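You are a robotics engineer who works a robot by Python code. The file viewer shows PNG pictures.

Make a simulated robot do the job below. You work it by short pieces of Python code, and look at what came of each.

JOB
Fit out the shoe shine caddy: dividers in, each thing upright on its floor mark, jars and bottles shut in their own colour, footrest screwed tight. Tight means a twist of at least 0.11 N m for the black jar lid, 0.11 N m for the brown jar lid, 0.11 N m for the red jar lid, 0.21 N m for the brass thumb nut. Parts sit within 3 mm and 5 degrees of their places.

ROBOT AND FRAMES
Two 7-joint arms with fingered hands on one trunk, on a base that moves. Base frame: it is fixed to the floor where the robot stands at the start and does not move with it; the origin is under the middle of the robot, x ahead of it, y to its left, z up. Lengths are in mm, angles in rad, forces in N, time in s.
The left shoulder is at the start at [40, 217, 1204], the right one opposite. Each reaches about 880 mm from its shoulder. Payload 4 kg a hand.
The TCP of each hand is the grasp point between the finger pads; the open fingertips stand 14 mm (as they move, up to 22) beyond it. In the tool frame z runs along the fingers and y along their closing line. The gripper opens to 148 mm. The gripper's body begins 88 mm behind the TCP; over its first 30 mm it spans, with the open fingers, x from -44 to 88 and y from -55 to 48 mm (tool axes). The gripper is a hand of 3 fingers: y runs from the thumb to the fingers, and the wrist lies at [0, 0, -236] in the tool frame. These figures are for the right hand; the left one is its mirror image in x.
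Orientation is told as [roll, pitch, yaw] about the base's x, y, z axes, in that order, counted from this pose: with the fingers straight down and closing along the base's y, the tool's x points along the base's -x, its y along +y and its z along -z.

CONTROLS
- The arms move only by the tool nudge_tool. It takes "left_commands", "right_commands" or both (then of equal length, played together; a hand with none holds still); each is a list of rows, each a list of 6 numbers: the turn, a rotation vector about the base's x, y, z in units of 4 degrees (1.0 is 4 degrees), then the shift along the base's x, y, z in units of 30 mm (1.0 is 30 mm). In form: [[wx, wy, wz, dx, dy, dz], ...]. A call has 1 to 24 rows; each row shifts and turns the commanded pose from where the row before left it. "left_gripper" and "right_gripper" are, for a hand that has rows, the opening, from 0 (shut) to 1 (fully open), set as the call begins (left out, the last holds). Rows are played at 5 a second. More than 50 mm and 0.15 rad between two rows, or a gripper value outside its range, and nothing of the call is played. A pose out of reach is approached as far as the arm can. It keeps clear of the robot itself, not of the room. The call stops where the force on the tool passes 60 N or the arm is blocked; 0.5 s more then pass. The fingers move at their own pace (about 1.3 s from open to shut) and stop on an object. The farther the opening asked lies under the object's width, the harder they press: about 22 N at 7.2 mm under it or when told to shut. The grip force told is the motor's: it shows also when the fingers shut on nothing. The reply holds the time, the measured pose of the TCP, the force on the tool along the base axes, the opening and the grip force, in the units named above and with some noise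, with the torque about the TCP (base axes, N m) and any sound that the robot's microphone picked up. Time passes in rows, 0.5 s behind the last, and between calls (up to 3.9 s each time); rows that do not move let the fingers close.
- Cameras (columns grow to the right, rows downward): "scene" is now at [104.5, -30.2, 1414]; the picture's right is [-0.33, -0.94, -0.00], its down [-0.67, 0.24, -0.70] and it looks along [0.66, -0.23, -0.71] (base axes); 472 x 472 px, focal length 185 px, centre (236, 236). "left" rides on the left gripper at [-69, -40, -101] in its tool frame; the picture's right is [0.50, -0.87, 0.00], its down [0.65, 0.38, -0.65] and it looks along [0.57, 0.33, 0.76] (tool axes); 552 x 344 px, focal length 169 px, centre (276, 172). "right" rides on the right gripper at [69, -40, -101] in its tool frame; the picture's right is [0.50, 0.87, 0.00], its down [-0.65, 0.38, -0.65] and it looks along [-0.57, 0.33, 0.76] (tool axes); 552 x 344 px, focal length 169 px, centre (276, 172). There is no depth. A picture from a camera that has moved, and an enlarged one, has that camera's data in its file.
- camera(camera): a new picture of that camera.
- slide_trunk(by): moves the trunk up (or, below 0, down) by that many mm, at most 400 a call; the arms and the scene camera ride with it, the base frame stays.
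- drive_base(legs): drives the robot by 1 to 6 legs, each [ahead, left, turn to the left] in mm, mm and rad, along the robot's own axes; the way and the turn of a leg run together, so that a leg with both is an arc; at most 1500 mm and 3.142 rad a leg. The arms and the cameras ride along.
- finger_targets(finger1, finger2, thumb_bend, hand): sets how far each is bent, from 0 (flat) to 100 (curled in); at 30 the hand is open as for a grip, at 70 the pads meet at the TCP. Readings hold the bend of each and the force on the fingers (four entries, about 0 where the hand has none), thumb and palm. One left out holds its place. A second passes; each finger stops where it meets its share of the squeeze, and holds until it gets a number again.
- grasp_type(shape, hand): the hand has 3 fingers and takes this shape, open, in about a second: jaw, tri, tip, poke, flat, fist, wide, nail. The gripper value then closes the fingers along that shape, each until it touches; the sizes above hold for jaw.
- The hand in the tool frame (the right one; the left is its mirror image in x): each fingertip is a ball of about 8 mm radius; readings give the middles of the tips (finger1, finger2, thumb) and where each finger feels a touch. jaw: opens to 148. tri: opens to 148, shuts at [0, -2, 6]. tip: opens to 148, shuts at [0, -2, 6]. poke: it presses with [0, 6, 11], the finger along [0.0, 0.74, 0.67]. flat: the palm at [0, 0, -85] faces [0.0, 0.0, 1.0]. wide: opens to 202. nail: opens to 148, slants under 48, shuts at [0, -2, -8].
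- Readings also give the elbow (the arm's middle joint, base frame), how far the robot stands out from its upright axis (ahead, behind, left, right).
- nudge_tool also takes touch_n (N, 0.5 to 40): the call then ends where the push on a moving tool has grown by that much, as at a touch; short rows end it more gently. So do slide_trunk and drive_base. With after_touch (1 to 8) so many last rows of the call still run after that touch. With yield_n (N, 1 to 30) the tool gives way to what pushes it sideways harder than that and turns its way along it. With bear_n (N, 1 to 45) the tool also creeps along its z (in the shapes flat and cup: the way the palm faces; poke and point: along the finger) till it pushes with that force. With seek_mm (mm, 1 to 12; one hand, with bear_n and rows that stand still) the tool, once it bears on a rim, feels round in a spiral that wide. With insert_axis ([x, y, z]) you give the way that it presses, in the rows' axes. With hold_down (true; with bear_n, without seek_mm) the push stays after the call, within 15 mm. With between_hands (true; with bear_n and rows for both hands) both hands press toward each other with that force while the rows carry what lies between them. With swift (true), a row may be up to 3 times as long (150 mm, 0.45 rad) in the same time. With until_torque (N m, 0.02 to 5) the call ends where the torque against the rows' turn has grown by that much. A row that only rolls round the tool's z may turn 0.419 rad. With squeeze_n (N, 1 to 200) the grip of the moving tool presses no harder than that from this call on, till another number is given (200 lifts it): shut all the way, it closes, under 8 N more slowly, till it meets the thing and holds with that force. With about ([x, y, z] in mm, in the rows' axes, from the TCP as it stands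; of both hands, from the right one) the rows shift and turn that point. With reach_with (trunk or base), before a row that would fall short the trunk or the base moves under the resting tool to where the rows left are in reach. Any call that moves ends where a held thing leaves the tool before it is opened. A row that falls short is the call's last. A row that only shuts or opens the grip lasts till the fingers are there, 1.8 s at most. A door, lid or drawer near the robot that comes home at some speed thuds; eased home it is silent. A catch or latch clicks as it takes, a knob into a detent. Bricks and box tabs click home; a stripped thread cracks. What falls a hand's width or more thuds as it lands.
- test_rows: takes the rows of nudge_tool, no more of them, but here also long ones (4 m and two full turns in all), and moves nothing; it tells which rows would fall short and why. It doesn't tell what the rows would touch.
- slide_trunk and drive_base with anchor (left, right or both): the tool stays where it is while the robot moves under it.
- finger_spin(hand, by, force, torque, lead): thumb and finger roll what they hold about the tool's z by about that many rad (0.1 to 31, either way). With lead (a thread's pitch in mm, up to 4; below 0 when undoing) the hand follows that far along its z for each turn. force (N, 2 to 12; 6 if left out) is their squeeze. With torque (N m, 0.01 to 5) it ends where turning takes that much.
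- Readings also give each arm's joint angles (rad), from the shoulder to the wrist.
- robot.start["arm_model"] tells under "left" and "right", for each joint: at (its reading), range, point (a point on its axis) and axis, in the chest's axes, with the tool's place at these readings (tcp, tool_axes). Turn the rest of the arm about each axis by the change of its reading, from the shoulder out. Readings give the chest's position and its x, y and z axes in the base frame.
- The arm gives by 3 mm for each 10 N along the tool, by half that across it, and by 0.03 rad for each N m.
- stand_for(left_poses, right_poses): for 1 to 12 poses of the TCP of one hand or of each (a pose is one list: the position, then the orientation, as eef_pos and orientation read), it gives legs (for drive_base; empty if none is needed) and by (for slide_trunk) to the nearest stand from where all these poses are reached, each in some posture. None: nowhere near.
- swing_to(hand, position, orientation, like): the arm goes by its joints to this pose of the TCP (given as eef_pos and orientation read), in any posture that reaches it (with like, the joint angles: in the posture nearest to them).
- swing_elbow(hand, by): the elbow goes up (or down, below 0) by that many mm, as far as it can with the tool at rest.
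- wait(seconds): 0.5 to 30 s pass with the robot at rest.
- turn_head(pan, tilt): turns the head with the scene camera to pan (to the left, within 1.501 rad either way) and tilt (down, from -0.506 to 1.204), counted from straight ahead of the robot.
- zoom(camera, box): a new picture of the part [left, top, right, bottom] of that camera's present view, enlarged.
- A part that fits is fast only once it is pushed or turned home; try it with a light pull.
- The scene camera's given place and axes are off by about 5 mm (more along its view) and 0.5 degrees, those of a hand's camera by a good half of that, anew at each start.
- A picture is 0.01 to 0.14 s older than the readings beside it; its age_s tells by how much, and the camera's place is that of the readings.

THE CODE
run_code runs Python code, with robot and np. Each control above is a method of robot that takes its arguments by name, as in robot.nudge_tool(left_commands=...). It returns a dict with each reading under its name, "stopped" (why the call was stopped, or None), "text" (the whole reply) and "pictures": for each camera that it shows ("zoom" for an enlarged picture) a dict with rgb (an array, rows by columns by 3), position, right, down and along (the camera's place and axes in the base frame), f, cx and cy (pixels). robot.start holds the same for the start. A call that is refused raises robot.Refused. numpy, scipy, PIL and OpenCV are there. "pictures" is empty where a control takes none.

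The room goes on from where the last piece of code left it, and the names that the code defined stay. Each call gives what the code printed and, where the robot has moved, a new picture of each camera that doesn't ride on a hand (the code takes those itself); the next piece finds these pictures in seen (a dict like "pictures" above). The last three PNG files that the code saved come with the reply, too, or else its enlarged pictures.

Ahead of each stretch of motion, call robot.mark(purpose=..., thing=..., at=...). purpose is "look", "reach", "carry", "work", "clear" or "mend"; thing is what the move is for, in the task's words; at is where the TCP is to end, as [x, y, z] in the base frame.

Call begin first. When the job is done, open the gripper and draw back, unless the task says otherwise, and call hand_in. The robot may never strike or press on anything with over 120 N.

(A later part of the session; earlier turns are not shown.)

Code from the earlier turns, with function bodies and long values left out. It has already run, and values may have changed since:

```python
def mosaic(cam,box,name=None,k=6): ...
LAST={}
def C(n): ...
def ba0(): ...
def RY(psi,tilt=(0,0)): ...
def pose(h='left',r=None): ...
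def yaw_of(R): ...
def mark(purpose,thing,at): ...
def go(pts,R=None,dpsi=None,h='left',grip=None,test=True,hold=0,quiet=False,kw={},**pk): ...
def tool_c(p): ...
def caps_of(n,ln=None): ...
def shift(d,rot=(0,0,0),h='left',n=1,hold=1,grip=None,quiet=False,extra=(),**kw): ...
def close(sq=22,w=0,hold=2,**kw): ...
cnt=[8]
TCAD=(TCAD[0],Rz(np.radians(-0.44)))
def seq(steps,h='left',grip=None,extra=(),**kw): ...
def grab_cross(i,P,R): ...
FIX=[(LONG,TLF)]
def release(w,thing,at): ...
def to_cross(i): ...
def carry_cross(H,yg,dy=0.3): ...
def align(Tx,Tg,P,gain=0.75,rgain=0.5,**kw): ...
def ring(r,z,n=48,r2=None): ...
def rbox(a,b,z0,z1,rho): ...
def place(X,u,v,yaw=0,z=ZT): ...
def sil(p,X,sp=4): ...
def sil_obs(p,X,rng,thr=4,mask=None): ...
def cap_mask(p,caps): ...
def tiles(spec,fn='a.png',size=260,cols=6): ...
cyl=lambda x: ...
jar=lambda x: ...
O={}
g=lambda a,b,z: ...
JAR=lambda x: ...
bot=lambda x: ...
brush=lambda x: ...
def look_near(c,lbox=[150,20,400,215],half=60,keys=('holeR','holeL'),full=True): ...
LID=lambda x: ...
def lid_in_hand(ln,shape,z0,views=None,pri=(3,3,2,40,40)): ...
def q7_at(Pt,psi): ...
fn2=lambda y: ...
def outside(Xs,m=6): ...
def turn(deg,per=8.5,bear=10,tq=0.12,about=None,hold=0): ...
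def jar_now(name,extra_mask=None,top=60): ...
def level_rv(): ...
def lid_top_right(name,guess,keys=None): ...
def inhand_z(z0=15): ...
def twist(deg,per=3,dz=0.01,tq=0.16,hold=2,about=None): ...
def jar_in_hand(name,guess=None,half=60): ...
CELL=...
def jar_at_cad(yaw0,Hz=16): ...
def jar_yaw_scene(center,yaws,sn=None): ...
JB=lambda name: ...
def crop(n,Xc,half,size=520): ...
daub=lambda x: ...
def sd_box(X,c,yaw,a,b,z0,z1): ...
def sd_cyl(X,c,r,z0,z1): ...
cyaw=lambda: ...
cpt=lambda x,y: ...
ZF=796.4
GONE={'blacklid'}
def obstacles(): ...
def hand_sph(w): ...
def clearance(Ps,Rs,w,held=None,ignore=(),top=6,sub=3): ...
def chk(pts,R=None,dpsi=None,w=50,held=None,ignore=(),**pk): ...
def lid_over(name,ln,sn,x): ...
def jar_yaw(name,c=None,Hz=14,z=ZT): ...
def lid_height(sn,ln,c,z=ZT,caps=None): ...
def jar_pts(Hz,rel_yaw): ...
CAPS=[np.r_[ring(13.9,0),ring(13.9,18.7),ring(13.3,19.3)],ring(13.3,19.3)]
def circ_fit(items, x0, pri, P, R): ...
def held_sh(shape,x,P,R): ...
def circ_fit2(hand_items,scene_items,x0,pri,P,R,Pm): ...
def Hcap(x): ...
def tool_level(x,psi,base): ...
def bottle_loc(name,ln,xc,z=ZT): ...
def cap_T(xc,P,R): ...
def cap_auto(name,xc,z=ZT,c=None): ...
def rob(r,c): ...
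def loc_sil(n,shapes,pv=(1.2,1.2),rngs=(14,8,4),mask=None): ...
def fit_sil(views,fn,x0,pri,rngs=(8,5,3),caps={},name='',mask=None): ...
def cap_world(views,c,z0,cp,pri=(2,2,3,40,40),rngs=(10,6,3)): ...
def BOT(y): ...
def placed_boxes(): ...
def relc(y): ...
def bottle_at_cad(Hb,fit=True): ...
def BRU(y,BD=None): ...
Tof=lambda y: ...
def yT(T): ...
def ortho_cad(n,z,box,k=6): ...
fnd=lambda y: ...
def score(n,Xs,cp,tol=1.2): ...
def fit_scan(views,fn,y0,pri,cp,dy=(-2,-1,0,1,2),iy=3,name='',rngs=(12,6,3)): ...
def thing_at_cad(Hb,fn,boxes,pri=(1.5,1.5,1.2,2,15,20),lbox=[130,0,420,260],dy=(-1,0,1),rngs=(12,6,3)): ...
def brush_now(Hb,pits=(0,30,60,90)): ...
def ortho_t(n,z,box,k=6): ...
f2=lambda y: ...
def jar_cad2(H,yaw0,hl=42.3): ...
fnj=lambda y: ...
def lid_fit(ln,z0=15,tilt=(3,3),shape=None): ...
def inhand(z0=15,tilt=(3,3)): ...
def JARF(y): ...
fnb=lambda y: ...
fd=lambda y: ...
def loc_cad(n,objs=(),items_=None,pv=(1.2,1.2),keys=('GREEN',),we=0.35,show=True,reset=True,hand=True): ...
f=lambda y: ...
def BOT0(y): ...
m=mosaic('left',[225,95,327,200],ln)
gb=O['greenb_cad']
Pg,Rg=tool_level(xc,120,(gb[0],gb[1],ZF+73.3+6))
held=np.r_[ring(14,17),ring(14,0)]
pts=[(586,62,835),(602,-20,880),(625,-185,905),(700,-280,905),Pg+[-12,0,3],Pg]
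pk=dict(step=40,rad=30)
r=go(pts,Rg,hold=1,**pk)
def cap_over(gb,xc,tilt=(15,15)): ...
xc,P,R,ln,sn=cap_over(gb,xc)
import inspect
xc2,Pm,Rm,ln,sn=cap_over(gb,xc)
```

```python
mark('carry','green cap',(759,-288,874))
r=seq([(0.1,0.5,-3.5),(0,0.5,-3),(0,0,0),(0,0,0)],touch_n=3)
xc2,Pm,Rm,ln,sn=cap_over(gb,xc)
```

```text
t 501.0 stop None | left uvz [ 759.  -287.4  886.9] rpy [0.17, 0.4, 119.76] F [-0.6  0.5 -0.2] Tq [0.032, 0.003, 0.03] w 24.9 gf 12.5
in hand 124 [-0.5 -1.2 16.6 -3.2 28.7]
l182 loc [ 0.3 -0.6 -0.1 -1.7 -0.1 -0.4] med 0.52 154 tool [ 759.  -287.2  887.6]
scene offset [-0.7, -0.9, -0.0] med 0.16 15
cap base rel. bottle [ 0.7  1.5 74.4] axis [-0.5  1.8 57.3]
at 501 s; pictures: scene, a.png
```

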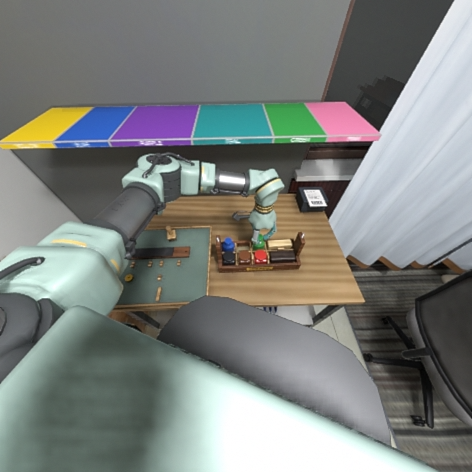

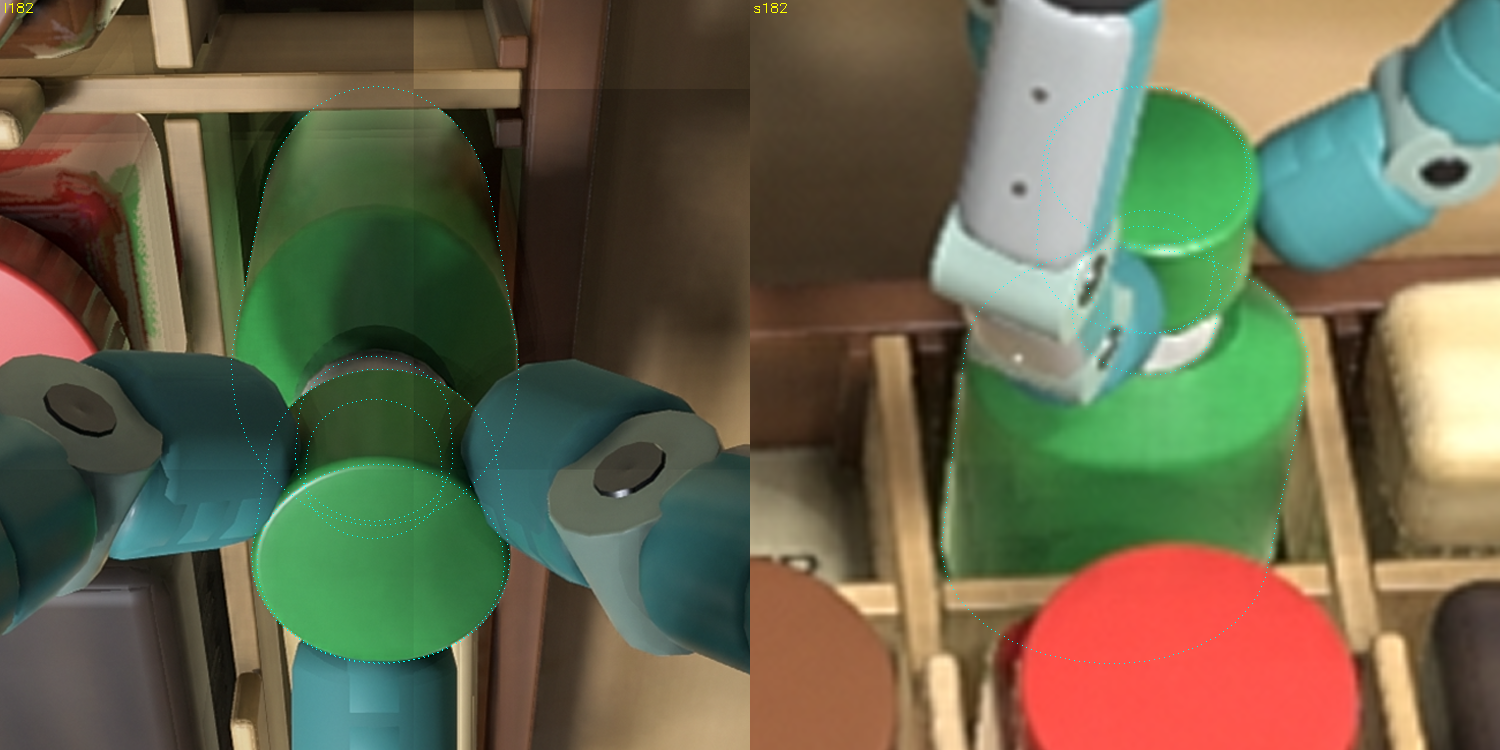

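```python
r=seq([(-0.1,-0.3,-1.5)]+[(0,0,-1.5)]*9,touch_n=4)
P,R=pose();print('cap base above bottle base',P[2]-16.6-gb[2])
```

```text
t 502.9 stop stopped in row 7 (left hand): the force on the tool changed by as much as was asked; the commanded pose now lies on the row's line, as far along as the tool got | left uvz [ 760.1 -286.2  879.7] rpy [0.29, 0.4, 119.76] F [-0.6  0.4  0.8] Tq [-0.001, -0.022, 0.02] w 25.0 gf 16.4
cap base above bottle base 66.43842073832707
at 503 s; pictures: scene
```

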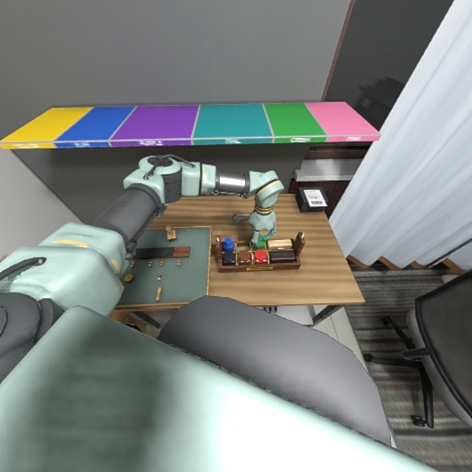

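```python
xc2,Pm,Rm,ln,sn=cap_over(gb,xc)
print(LAST.get('left_finger forces'),LAST.get('left_touch'))
```

```text
in hand 125 [ -0.5  -1.2  16.  -27.4  12.8]
l183 loc [-0.3 -0.4 -0.  -1.2  0.5  0.2] med 0.46 123 tool [ 759.4 -287.4  881.2]
scene offset [-0.2, -1.1, 0.0] med 0.19 12
cap base rel. bottle [ 1.1  1.4 68.5] axis [ 1.2  1.8 57.3]
[15.1, 13.5, 0.1, 0.1, 16.1, 0.0] [[-11.7, 5.7, 5.2], [12.1, 5.3, 4.8], [-0.2, -14.5, 4.7]]
at 503 s; pictures: a.png
```

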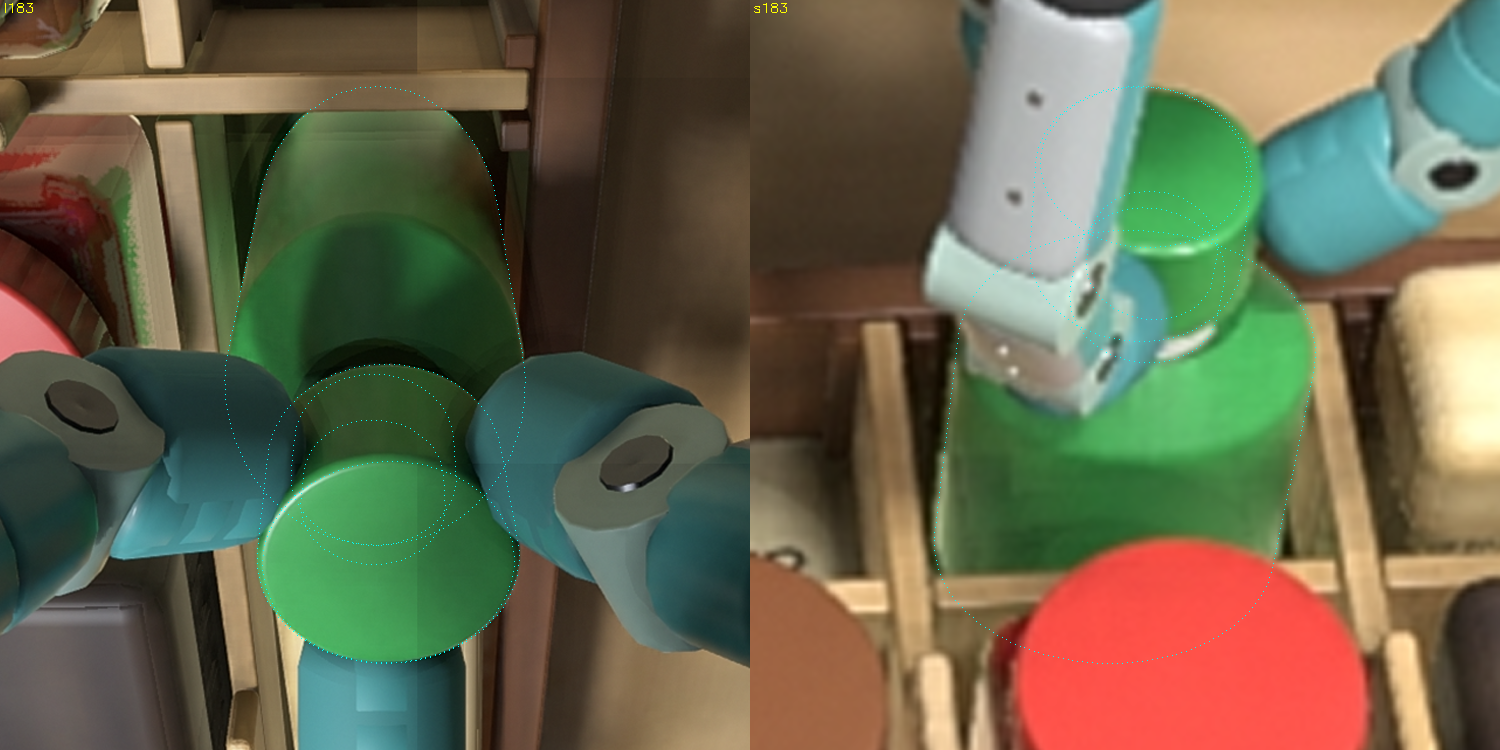

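```python
mark('work','green cap',(758,-288,875))
r=seq([(-0.7,-0.3,0.3),(-0.7,-0.3,0),(0,0,0)]+[(0,0,-1.2)]*7,touch_n=4)
xc2,Pm,Rm,ln,sn=cap_over(gb,xc)
```

```text
t 505.0 stop stopped in row 8 (left hand): the force on the tool changed by as much as was asked; the commanded pose now lies on the row's line, as far along as the tool got | left uvz [ 758.4 -286.9  881.4] rpy [0.29, 0.4, 119.76] F [0.2 0.6 2.6] Tq [0.053, 0.055, 0.03] w 25.3 gf 17.6
in hand 121 [ -0.6  -1.5  15.8 -30.1  13.2]
l184 loc [ 0.1 -0.6 -0.3 -0.8 -0.2 -0.2] med 0.65 117 tool [ 758.4 -287.8  880.9]
scene offset [-0.8, -1.0, -0.0] med 0.31 14
cap base rel. bottle [ 0.3  1.2 68.5] axis [ 1.3  1.9 57.3]
at 505 s; pictures: scene, a.png
```

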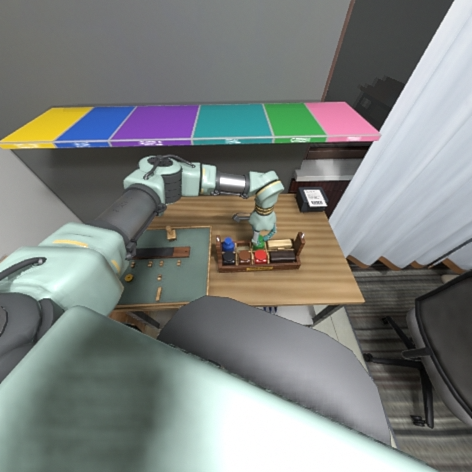

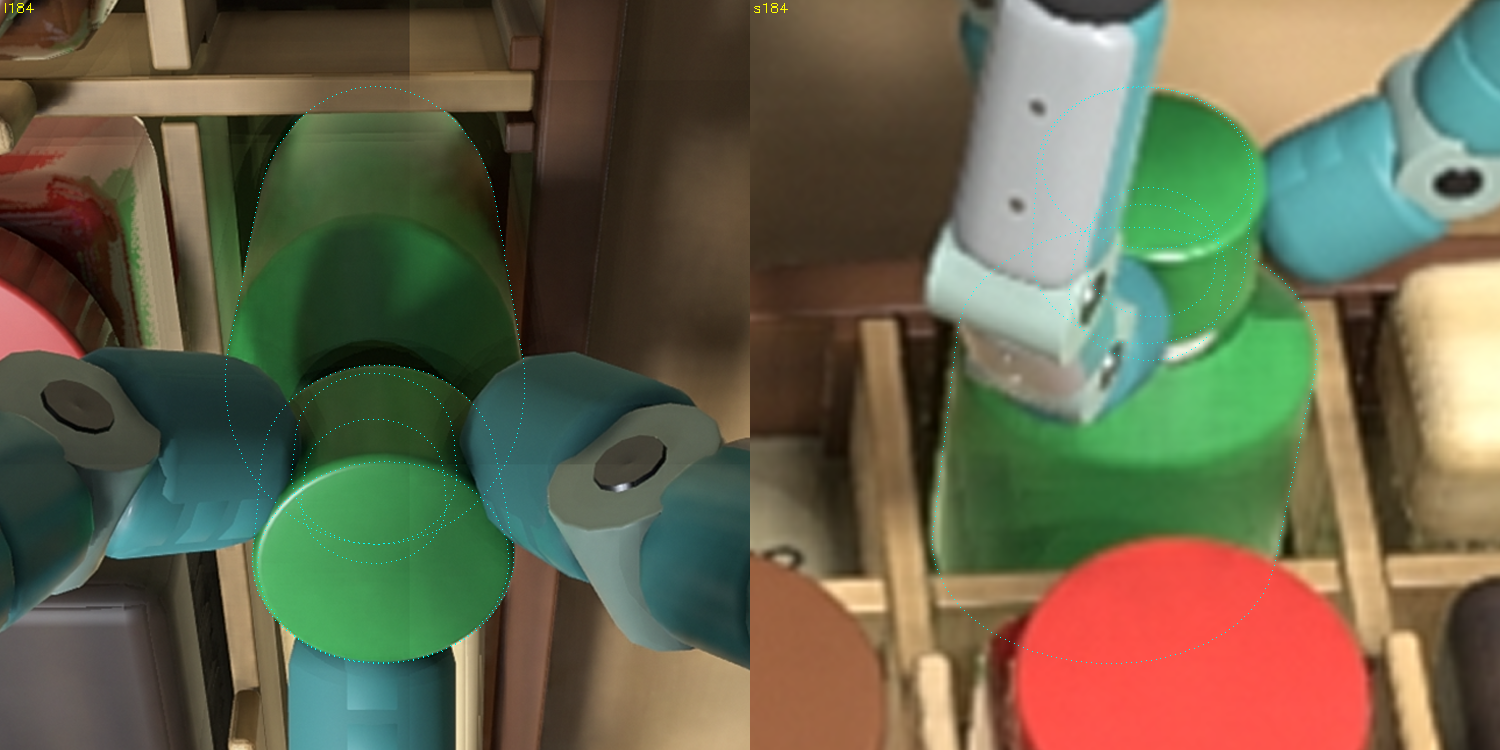

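```python
mark('mend','green cap',(758.5,-287.5,880))
r=shift((0,0,0),hold=1,grip=38,extra=('left_finger forces','heard'))
ln,sn=look_near((gb[0],gb[1],860),lbox=[190,40,370,215],full=False)
x3=lid_fit(ln,20,(40,40),CAPS);P,R=tool_c(C(ln));print('cap base rel. bottle',P+R@x3[:3]-gb[:3],'axis',-R@Hcap(x3)[1][:,2]*57.3)
tiles([(ln,held_sh(CAPS,x3,P,R)+BOT0(gb)),(sn,held_sh(CAPS,x3,P,R)+BOT0(gb))],size=750,cols=2)
```

```text
t 506.4 stop None | left uvz [ 758.  -289.3  880.9] rpy [0.17, 0.11, 119.76] F [ 0.3 -0.1 -0.3] Tq [0.009, 0.004, -0.02] w 37.5 gf 0.1
    left_finger forces [0.0, 0.1, 0.0, 0.0, 0.0, 0.1]
    heard None
in hand 254 [-0.6 -2.4 21.5  1.6 13.1]
cap base rel. bottle [-0.6  1.2 62.4] axis [-0.2  0.9 57.3]
at 506 s; pictures: scene, a.png
```

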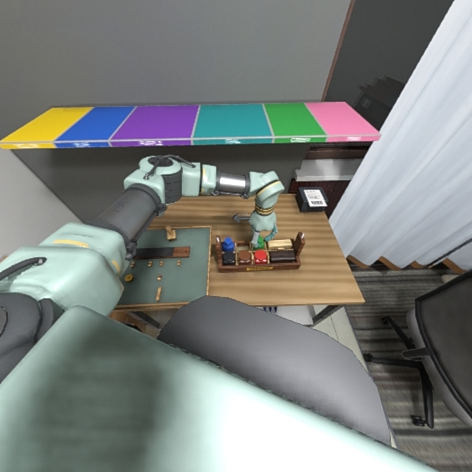

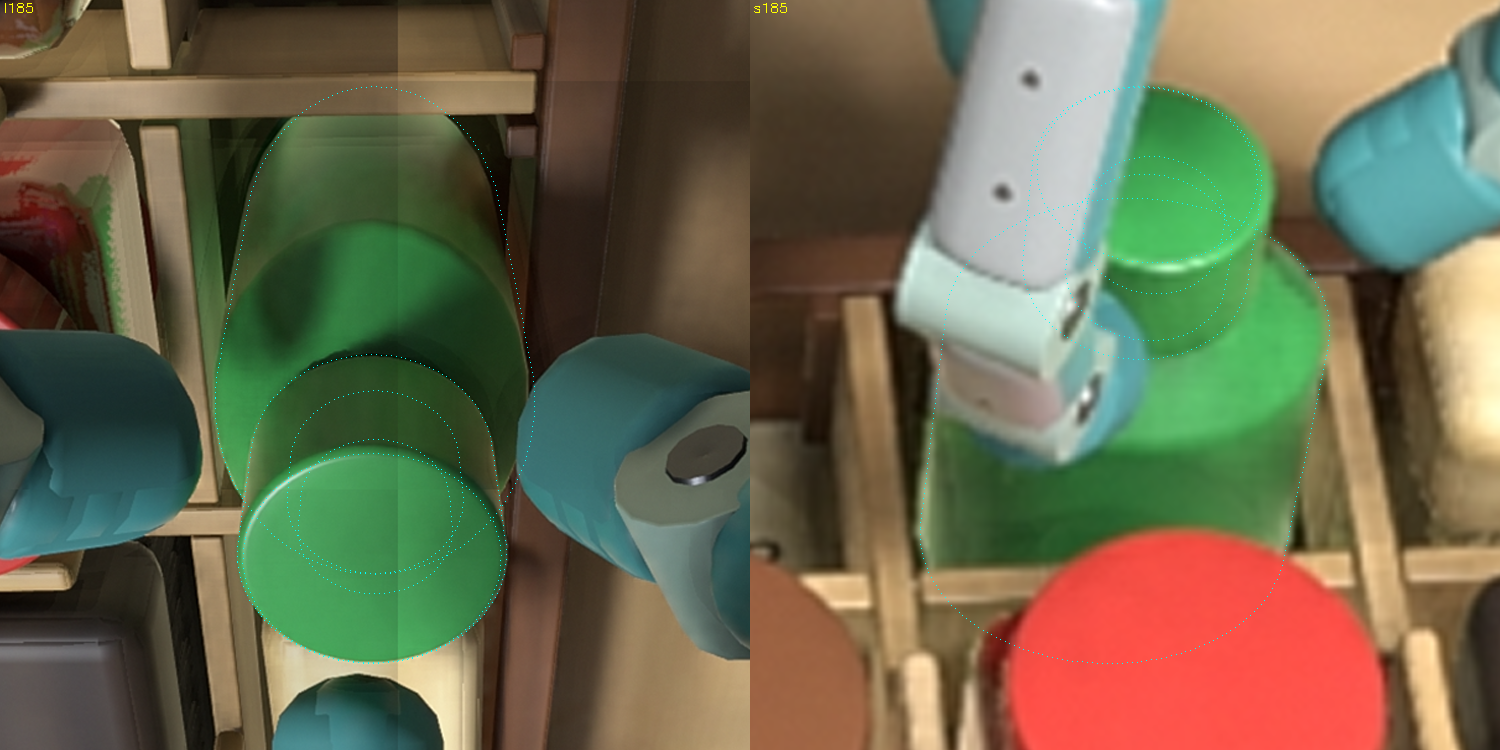

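```python
P,R=pose();d=R@np.array([-0.3,-1.4,4.3]);print(d)
mark('work','green cap',P+d-[0,0,3])
shift(d,n=2,hold=1)
close(22)
r=seq([(0,0,-1.2)]*12,touch_n=20,extra=('left_finger forces',))
ln,sn=look_near((gb[0],gb[1],860),lbox=[190,40,370,215],full=False)
x3=lid_fit(ln,16,(30,30),CAPS);P,R=tool_c(C(ln));print('cap base rel. bottle',P+R@x3[:3]-gb[:3],'axis',-R@Hcap(x3)[1][:,2]*57.3)
tiles([(ln,held_sh(CAPS,x3,P,R)+BOT0(gb)),(sn,held_sh(CAPS,x3,P,R)+BOT0(gb))],size=750,cols=2)
```

```text
[ 1.1  0.9 -4.3]
t 507.2 stop None | left uvz [ 759.5 -286.7  877.1] rpy [0.23, 0.11, 119.76] F [0.5 0.6 0. ] Tq [-0.026, 0.011, 0.0] w 37.9 gf 0.0
t 508.4 stop None | left uvz [ 759.9 -286.6  877. ] rpy [0.17, 0.11, 119.76] F [ 0.6 -1.2 -0.2] Tq [-0.022, 0.001, 0.02] w 23.3 gf 15.8
    left_fingertips [[-17.0, 10.0, 4.3], [16.0, 8.6, 6.2], [0.1, -18.0, 5.1]]
    left_finger forces [14.9, 13.7, 0.0, 0.0, 14.5, 0.1]
    left_bend [64.0, 64.0, 64.0]
t 511.0 stop None | left uvz [ 759.  -288.4  870.9] rpy [0.06, 0.46, 119.93] F [ 1.2  2.  17.6] Tq [0.047, 0.042, 0.02] w 24.9 gf 21.6
    left_finger forces [23.9, 21.5, 0.0, 0.0, 23.5, 0.0]
    heard snap
in hand 123 [-1.9 -0.  14.3 -0.3 14.2]
cap base rel. bottle [-1.   1.6 61.2] axis [-0.4  1.1 57.3]
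at 511 s; pictures: scene, a.png
```

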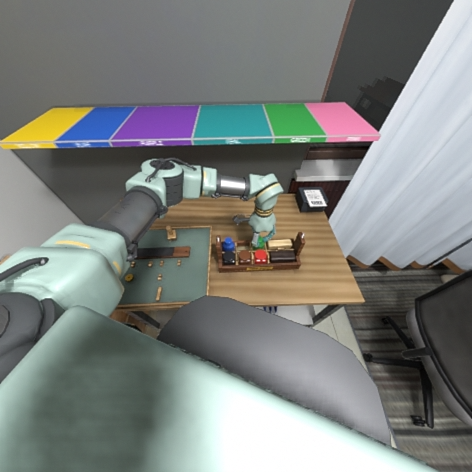

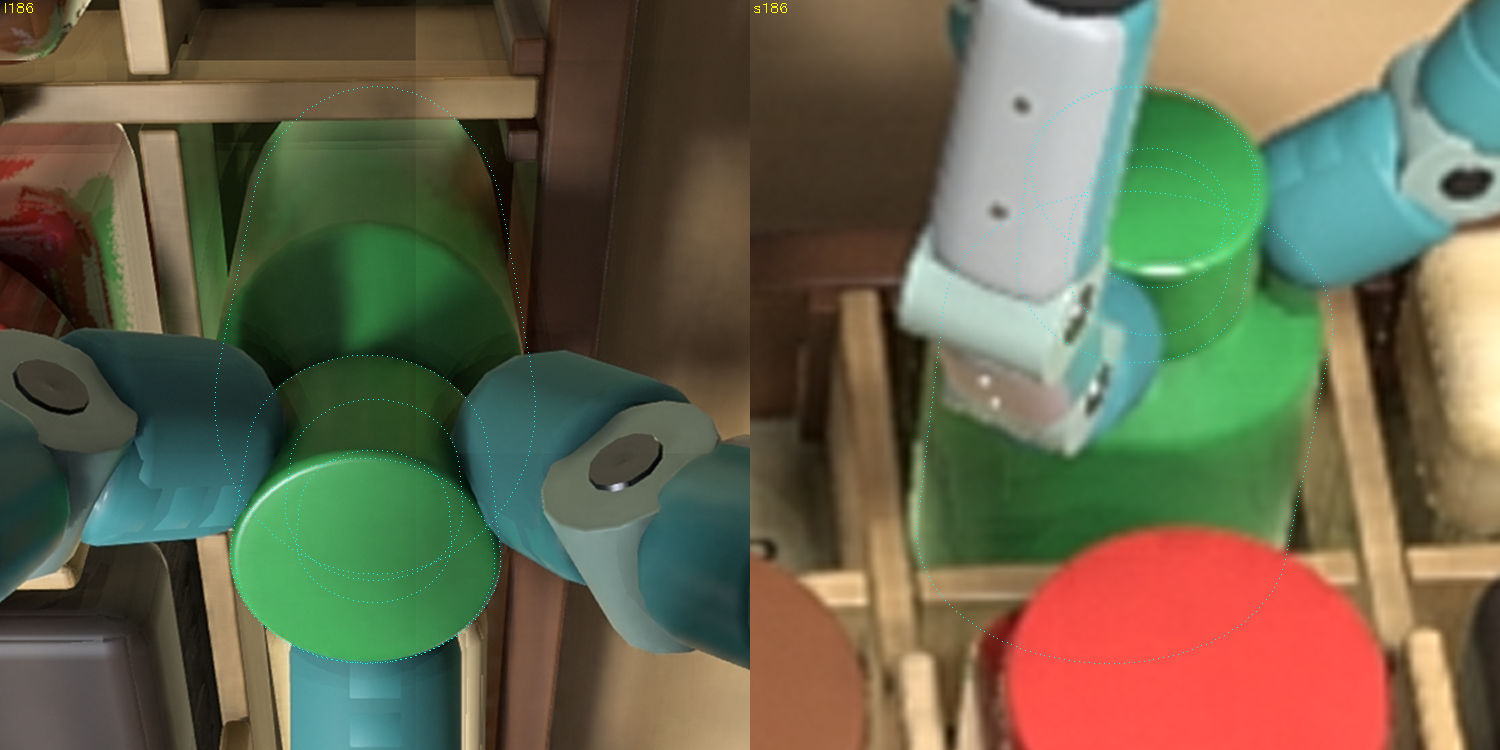

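```python
mark('work','green cap',(758,-288,881))
r=seq([(0,0,2.5)]*4+[(0,0,0)]*3,extra=('left_mean force','left_finger forces'))
ln,sn=look_near((gb[0],gb[1],860),lbox=[170,20,390,215],full=False)
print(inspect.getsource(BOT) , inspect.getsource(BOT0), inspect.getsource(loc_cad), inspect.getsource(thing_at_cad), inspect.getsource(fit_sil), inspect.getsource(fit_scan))
x3=lid_fit(ln,16,(30,30),CAPS);P,R=tool_c(C(ln));print('cap base rel. bottle',P+R@x3[:3]-gb[:3],'axis',-R@Hcap(x3)[1][:,2]*57.3)
g2=np.array(gb);g2[:3]=P+R@x3[:3]-[0,0,61.2]
tiles([(ln,held_sh(CAPS,x3,P,R)+BOT0(g2)),(sn,held_sh(CAPS,x3,P,R)+BOT0(g2))],size=750,cols=2)
```

```text
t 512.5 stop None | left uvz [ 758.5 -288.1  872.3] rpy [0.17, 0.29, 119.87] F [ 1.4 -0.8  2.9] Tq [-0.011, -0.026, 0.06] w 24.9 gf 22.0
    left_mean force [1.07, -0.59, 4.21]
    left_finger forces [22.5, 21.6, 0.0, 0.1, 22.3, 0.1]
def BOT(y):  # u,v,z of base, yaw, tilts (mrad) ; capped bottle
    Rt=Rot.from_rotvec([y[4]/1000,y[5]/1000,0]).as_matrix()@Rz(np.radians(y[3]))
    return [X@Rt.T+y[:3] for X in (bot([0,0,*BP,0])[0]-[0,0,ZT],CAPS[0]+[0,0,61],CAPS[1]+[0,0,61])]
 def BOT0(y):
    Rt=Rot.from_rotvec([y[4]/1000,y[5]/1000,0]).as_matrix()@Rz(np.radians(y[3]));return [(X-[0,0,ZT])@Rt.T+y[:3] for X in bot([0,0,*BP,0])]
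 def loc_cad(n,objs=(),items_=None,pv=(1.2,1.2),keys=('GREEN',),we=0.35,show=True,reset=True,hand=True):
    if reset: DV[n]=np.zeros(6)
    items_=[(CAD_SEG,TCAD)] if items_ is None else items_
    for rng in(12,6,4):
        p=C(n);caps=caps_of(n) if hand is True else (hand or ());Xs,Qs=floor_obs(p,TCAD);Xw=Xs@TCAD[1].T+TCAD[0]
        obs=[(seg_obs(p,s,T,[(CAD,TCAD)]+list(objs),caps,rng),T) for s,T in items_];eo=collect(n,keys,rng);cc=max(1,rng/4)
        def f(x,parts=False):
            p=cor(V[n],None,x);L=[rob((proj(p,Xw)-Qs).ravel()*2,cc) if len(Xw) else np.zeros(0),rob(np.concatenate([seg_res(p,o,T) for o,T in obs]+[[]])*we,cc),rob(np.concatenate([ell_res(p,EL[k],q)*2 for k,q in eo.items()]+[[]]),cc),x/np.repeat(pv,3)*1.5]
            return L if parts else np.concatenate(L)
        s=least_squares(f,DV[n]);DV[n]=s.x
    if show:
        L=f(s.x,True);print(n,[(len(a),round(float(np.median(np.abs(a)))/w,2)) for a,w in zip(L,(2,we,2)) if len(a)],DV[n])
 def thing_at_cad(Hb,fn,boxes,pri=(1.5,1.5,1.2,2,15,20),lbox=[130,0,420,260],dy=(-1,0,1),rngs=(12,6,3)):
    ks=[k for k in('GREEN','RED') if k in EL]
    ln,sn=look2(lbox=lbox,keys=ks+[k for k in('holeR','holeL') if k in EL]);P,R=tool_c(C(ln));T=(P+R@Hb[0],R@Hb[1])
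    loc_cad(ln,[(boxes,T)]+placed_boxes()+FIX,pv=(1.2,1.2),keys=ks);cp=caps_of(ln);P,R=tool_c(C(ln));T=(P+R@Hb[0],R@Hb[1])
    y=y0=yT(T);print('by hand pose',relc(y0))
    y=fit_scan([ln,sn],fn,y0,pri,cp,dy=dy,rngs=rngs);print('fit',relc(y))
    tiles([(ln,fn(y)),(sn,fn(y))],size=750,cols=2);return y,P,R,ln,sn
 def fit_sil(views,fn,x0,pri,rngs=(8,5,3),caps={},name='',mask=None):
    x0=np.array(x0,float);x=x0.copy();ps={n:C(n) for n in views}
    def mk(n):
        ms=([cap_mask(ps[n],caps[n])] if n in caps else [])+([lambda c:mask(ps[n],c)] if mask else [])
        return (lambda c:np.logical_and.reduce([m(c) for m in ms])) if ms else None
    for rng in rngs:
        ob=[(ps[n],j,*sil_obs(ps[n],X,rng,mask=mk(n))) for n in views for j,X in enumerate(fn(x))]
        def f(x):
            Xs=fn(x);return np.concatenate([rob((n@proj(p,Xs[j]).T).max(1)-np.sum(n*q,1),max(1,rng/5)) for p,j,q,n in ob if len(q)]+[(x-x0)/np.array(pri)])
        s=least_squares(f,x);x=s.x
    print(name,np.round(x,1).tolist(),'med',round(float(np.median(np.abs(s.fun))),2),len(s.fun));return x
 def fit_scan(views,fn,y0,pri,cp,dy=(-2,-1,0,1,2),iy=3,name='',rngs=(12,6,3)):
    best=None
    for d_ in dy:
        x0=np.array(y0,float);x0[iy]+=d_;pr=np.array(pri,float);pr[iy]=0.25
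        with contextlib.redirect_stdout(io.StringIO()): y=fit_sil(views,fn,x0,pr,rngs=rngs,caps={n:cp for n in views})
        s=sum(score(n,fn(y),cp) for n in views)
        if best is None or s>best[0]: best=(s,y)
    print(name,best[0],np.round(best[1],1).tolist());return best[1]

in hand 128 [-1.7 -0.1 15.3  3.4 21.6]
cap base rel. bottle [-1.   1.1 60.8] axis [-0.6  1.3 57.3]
at 513 s; pictures: scene, a.png
```

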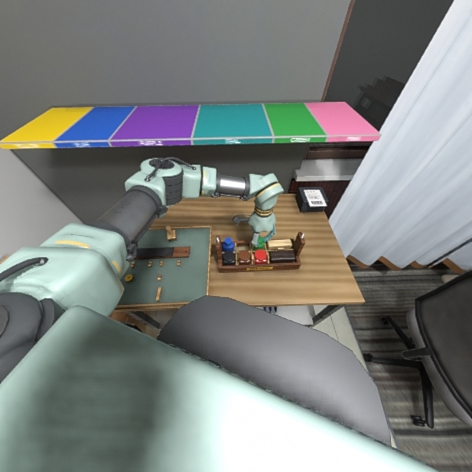

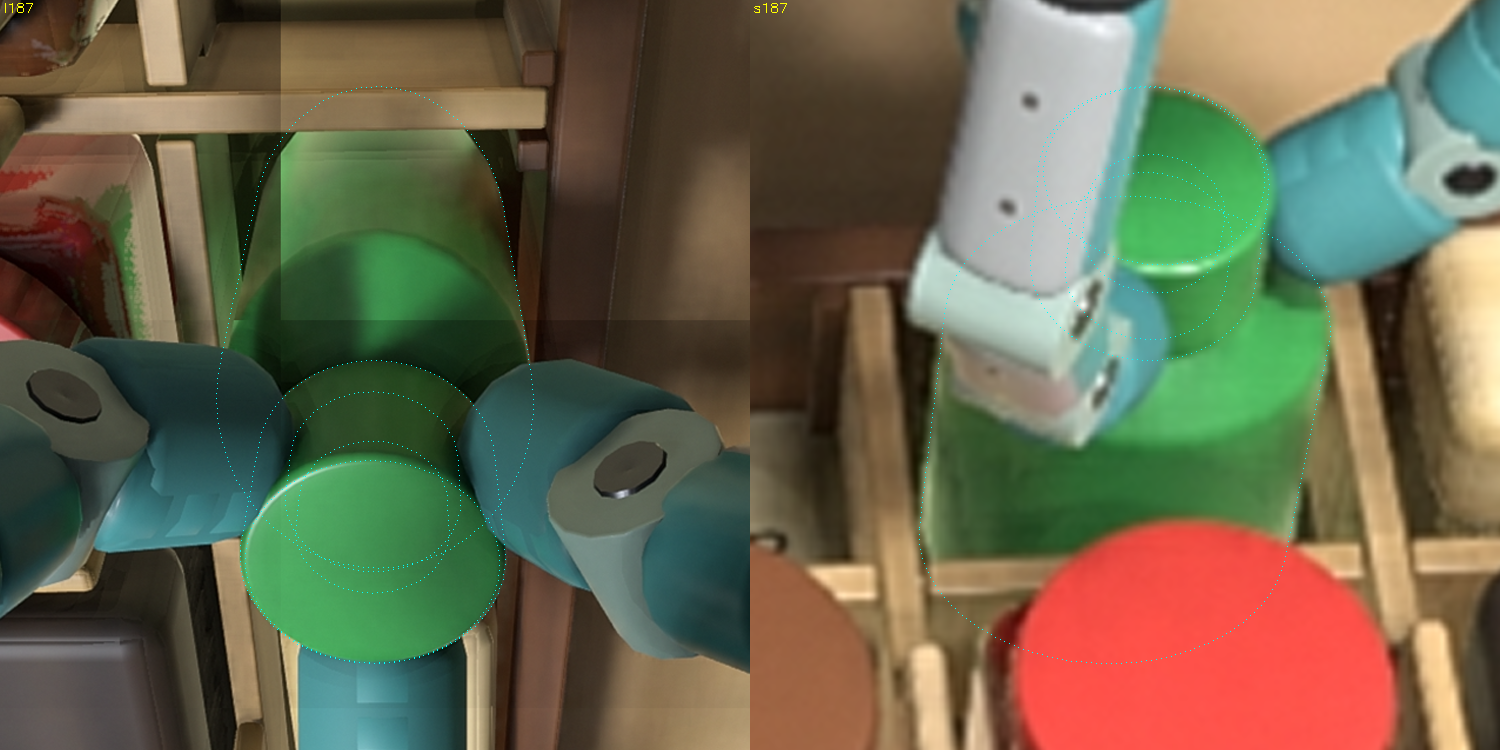

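```python
r=seq([(0,0,3.5)]*2+[(0,0,0)]*3,extra=('left_mean force','left_finger forces'))
ln,sn=look_near((gb[0],gb[1],860),lbox=[130,0,420,230],full=True)
x3=lid_fit(ln,16,(30,30),CAPS)
P,R=tool_c(C(ln));y0=np.r_[P+R@x3[:3]-[0,0,61],0.5,0,0];print(relc(y0))
loc_cad(ln,FIX+placed_boxes(),keys=());cp=caps_of(ln)
P,R=tool_c(C(ln));y0=np.r_[P+R@x3[:3]-[0,0,61],0.5,0,0];print(relc(y0))
y=fit_scan([ln,sn],BOT,y0,(1.5,1.5,1.2,2,15,20),cp,dy=(-2,0,2));print(relc(y))
tiles([(ln,BOT(y)),(sn,BOT(y))],size=750,cols=2)
```

```text
t 513.8 stop None | left uvz [ 760.3 -286.8  879.2] rpy [0.17, 0.17, 119.87] F [-0.5  0.3 -0.5] Tq [0.009, 0.004, -0.01] w 24.3 gf 21.8
    left_mean force [-0.47, 0.05, -0.49]
    left_finger forces [19.0, 17.8, 0.1, 0.0, 18.7, 0.1]
in hand 132 [-2.  -0.3 15.6  1.7 17.1]
[31.5 -3.   5.9 -0.1  0.   0. ]
l188 [(44, 0.14), (208, 1.23)] [-0.4 -0.4  1.3 -0.1 -0.2  0.1]
[31.4 -3.   5.8 -0.1  0.   0. ]
 238 [758.1, -287.4, 802.0, -1.6, -20.0, -1.9]
[31.4 -4.4  5.6 -2.1 -1.1 -0.1]
at 514 s; pictures: scene, a.png
```

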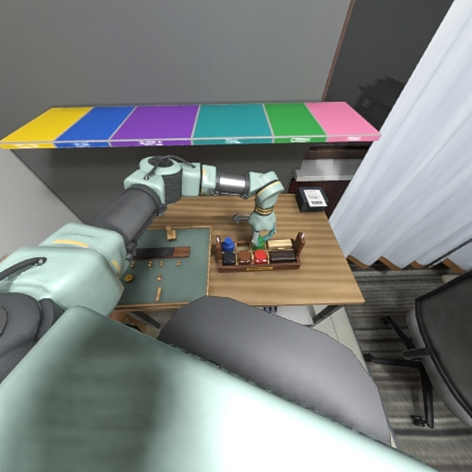

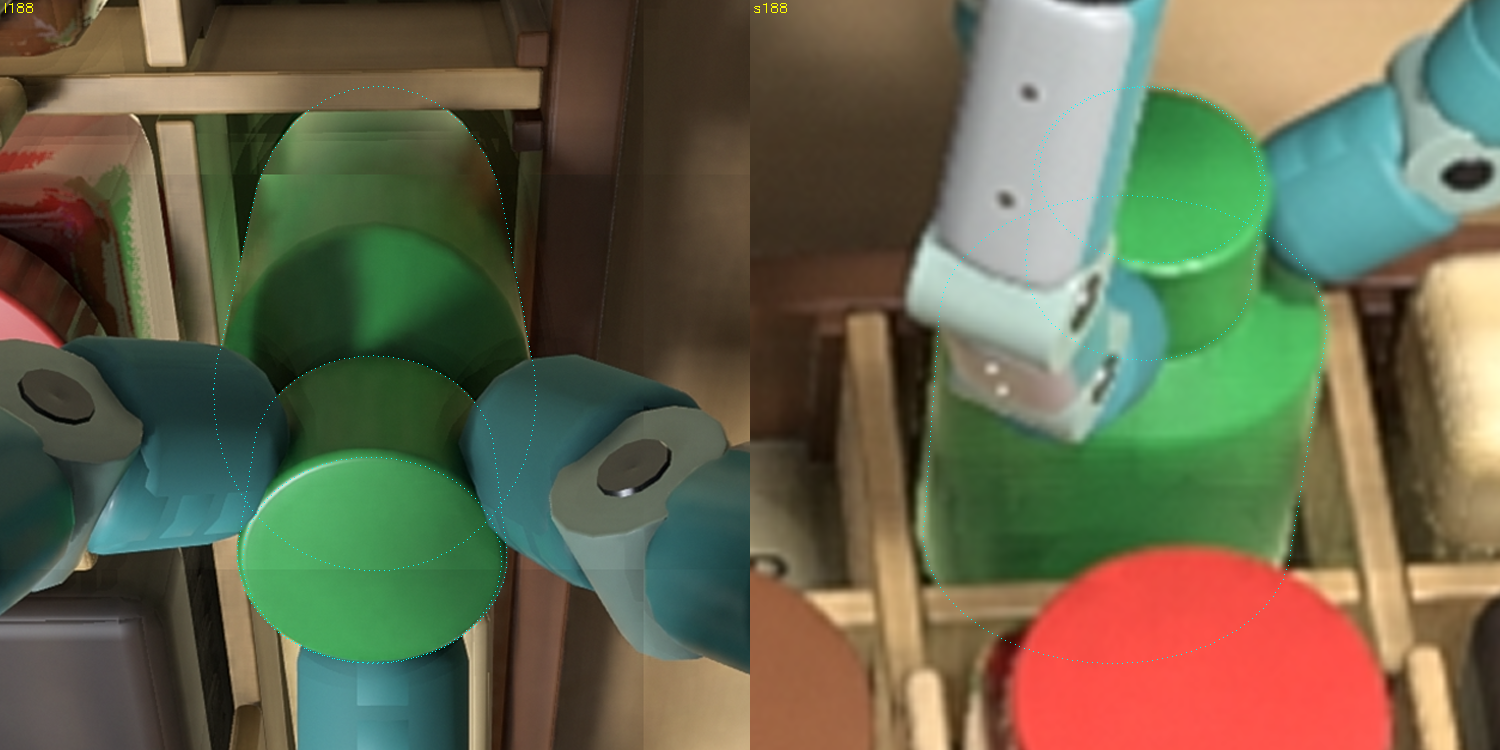

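```python
mark('carry','green bottle',(758.6,-287.4,873))
r=seq([(-0.5,-0.1,-1.5),(-0.3,-0.1,-1.5)]+[(0,0,-1.2)]*5,touch_n=2.5)
ln,sn=look_near((gb[0],gb[1],860),lbox=[130,0,420,230],full=True)
x3=lid_fit(ln,16,(30,30),CAPS)
loc_cad(ln,FIX+placed_boxes(),keys=());cp=caps_of(ln)
P,R=tool_c(C(ln));y0=np.r_[P+R@x3[:3]-[0,0,61],0.5,0,0];print(relc(y0))
y=fit_scan([ln,sn],BOT,y0,(1.5,1.5,1.2,2,15,20),cp,dy=(-2,0,2));print(relc(y))
tiles([(ln,BOT(y)),(sn,BOT(y))],size=750,cols=2)
```

```text
t 515.9 stop stopped in row 7 (left hand): the force on the tool changed by as much as was asked; the commanded pose now lies on the row's line, as far along as the tool got | left uvz [ 757.6 -286.9  873.3] rpy [0.29, 0.17, 119.93] F [-1.  -0.3  1. ] Tq [-0.003, 0.032, -0.02] w 24.5 gf 22.0
in hand 132 [-2.2 -0.3 15.4  0.7 15.9]
l189 [(38, 0.16), (186, 1.43)] [-0.5 -0.7  1.5 -1.   0.9  0.7]
[30.  -2.6  0.2 -0.1  0.   0. ]
 242 [756.7, -287.2, 796.5, -1.4, -22.4, 0.1]
[29.9 -4.2  0.  -2.  -1.3  0. ]
at 516 s; pictures: scene, a.png
```

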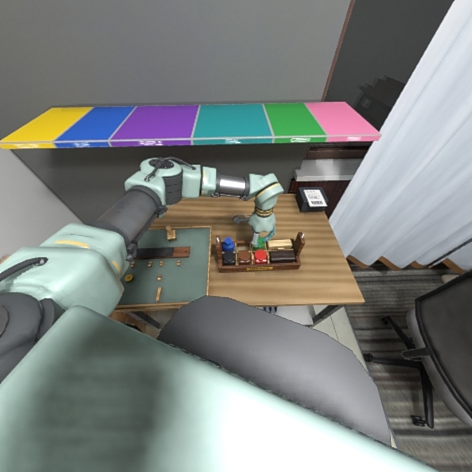

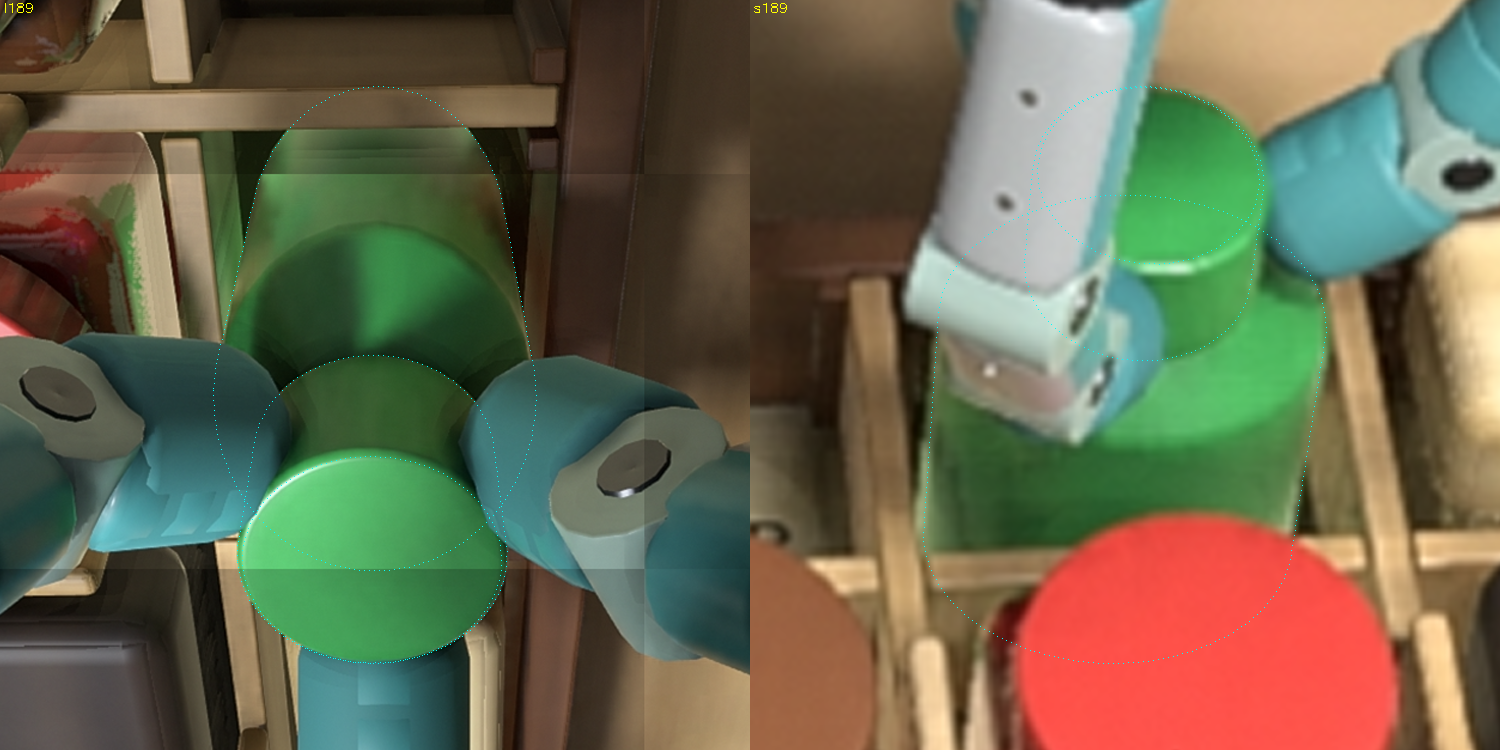

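```python
O['greenb_cad']=np.array(y);GONE.add('greencap')
release(36,'green bottle',(758,-287,897))
print(O['pale'],O['dark'],O.get('pale_cad'),O.get('dark_cad'))
print(CELL)
```

```text
released: w 37.1 gf 0.0 max finger force 0.1 F [-0.5, 0.6, 0.1]
[833.2 245.7  -9.9  34.1  98.6  20.7  46.5   7.2] [598.4 227.3   6.2  43.8  97.8  18.8  45.9   7.1] None None
{'BLACK': (-24.25, 117.7), 'BROWN': (-24.25, 56.6), 'RED': (-24.25, -4.5), 'BLUE': (30.75, 117.7), 'DAUB': (30.75, 56.6), 'GREEN': (30.75, -4.5), 'DARK': (-24.25, -91.6), 'PALE': (30.75, -91.6)}
at 517 s; pictures: scene
```

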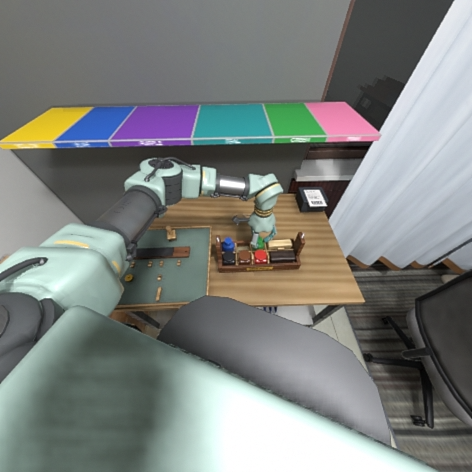

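```python
P,R=pose();pb=cpt(76,-91.5);print(pb)
pts=[(P[0]+0.5,P[1],899),(pb[0]-8,pb[1]+28,899),(pb[0],pb[1],868),(pb[0],pb[1],849)]
Rg=RY(90+cyaw())
chk(pts,Rg,w=37,rad=14,rot_span=(0.22,0.85),step=25)
print(q7_at((pb[0],pb[1],849),90))
```

```text
[ 803.6 -374. ]
clear: [('greenb', 2.1, [758, -286, 873]), ('pale', 5.0, [804, -374, 849]), ('caddy', 8.2, [804, -374, 849]), ('red', 12.1, [758, -286, 873]), ('post-1', 13.6, [804, -374, 858]), ('tabs', 27.1, [758, -286, 873])] 8 rows
([1.33, -0.03, -1.77, 0.65, -2.0, 1.5, 0.65], np.float64(0.0))
at 517 s; pictures: none, as the robot has not moved
```

```python
mark('reach','pale brush',pts[-1])
go(pts,Rg,rad=14,rot_span=(0.22,0.85),step=25,hold=1)
BD=list(O['pale'][3:8])
def see_pale(y0=None):
    ln,sn=look_near((760,-374,840),lbox=[110,20,440,344],full=True)
    loc_cad(ln,FIX+placed_boxes(),keys=());cp=caps_of(ln)
    y0=np.r_[cpt(33.1,-91.3),ZF,cyaw()+1.6,0,0] if y0 is None else y0
    y=fit_scan([ln,sn],BRU,y0,(2,2,.3,2,5,5),cp,dy=(-2,-1,0,1,2));P,R=tool_c(C(ln));print('brush',relc(y),'tool',TCAD[1].T@(P-TCAD[0]))
    tiles([(ln,BRU(y)),(sn,BRU(y))],size=750,cols=2);return y,ln,sn
yp,ln,sn=see_pale()
```

```text
t 520.0 stop None | left uvz [ 803.1 -376.8  847.8] rpy [0.17, 0.11, 90.48] F [-0.3 -0.9  0.2] Tq [0.041, 0.006, -0.03] w 37.3 gf 0.2
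l190 [(101, 0.61)] [ 0.   0.   0.4 -0.  -0.6  0.7]
 227 [761.0, -373.9, 796.1, 1.5, 14.4, -3.3]
brush [ 33.3 -91.   -0.3   1.    0.8  -0.2] tool [ 75.2 -94.6  51.8]
at 520 s; pictures: scene, a.png
```

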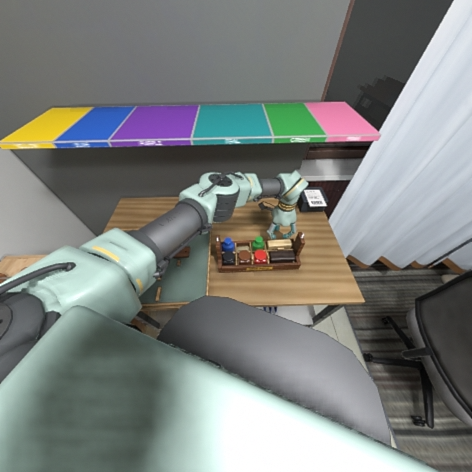

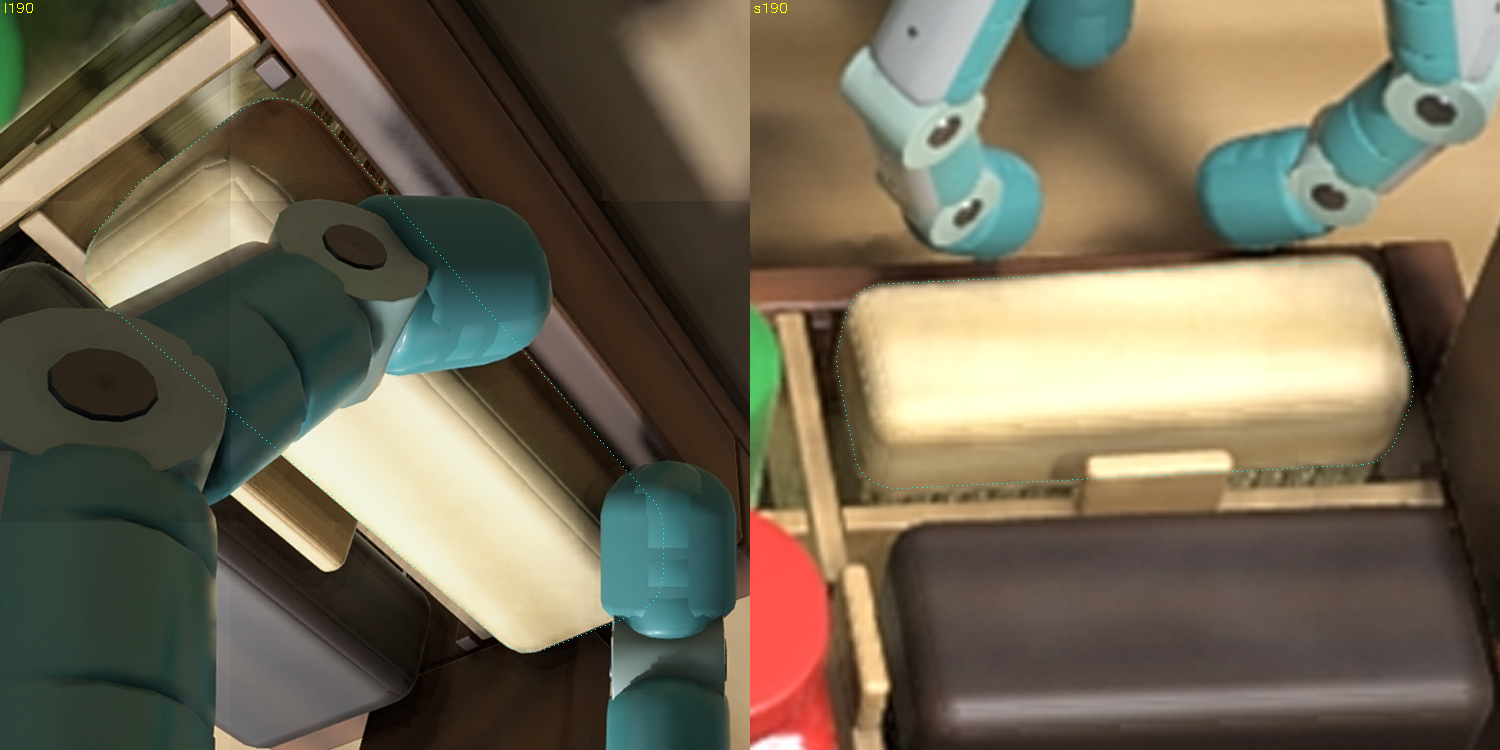

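```python
mark('work','pale brush',(796,-375,848))
r=seq([(-1.5,0.6,0)]*2+[(-1,0,0)]*3+[(0,0,0)]*2,touch_n=3,extra=('left_finger forces','left_touch'))
yp,ln,sn=see_pale(yp-[1,0,0,0,0,0])
```

```text
t 521.6 stop None | left uvz [ 797.5 -372.6  848. ] rpy [0.06, 0.11, 90.48] F [0.8 0.8 0.1] Tq [0.017, -0.014, 0.01] w 37.3 gf 0.0
    left_finger forces [0.1, 0.2, 0.0, 0.1, 0.0, 0.1]
    left_touch None
l191 [(128, 1.67)] [ 0.3  0.5 -0.4 -0.9  0.3  0.3]
 154 [759.9, -373.4, 796.3, 1.7, 10.7, -0.0]
brush [ 32.2 -90.5  -0.1   1.1   0.6  -0. ] tool [ 69.1 -91.2  52.9]
at 522 s; pictures: scene, a.png
```

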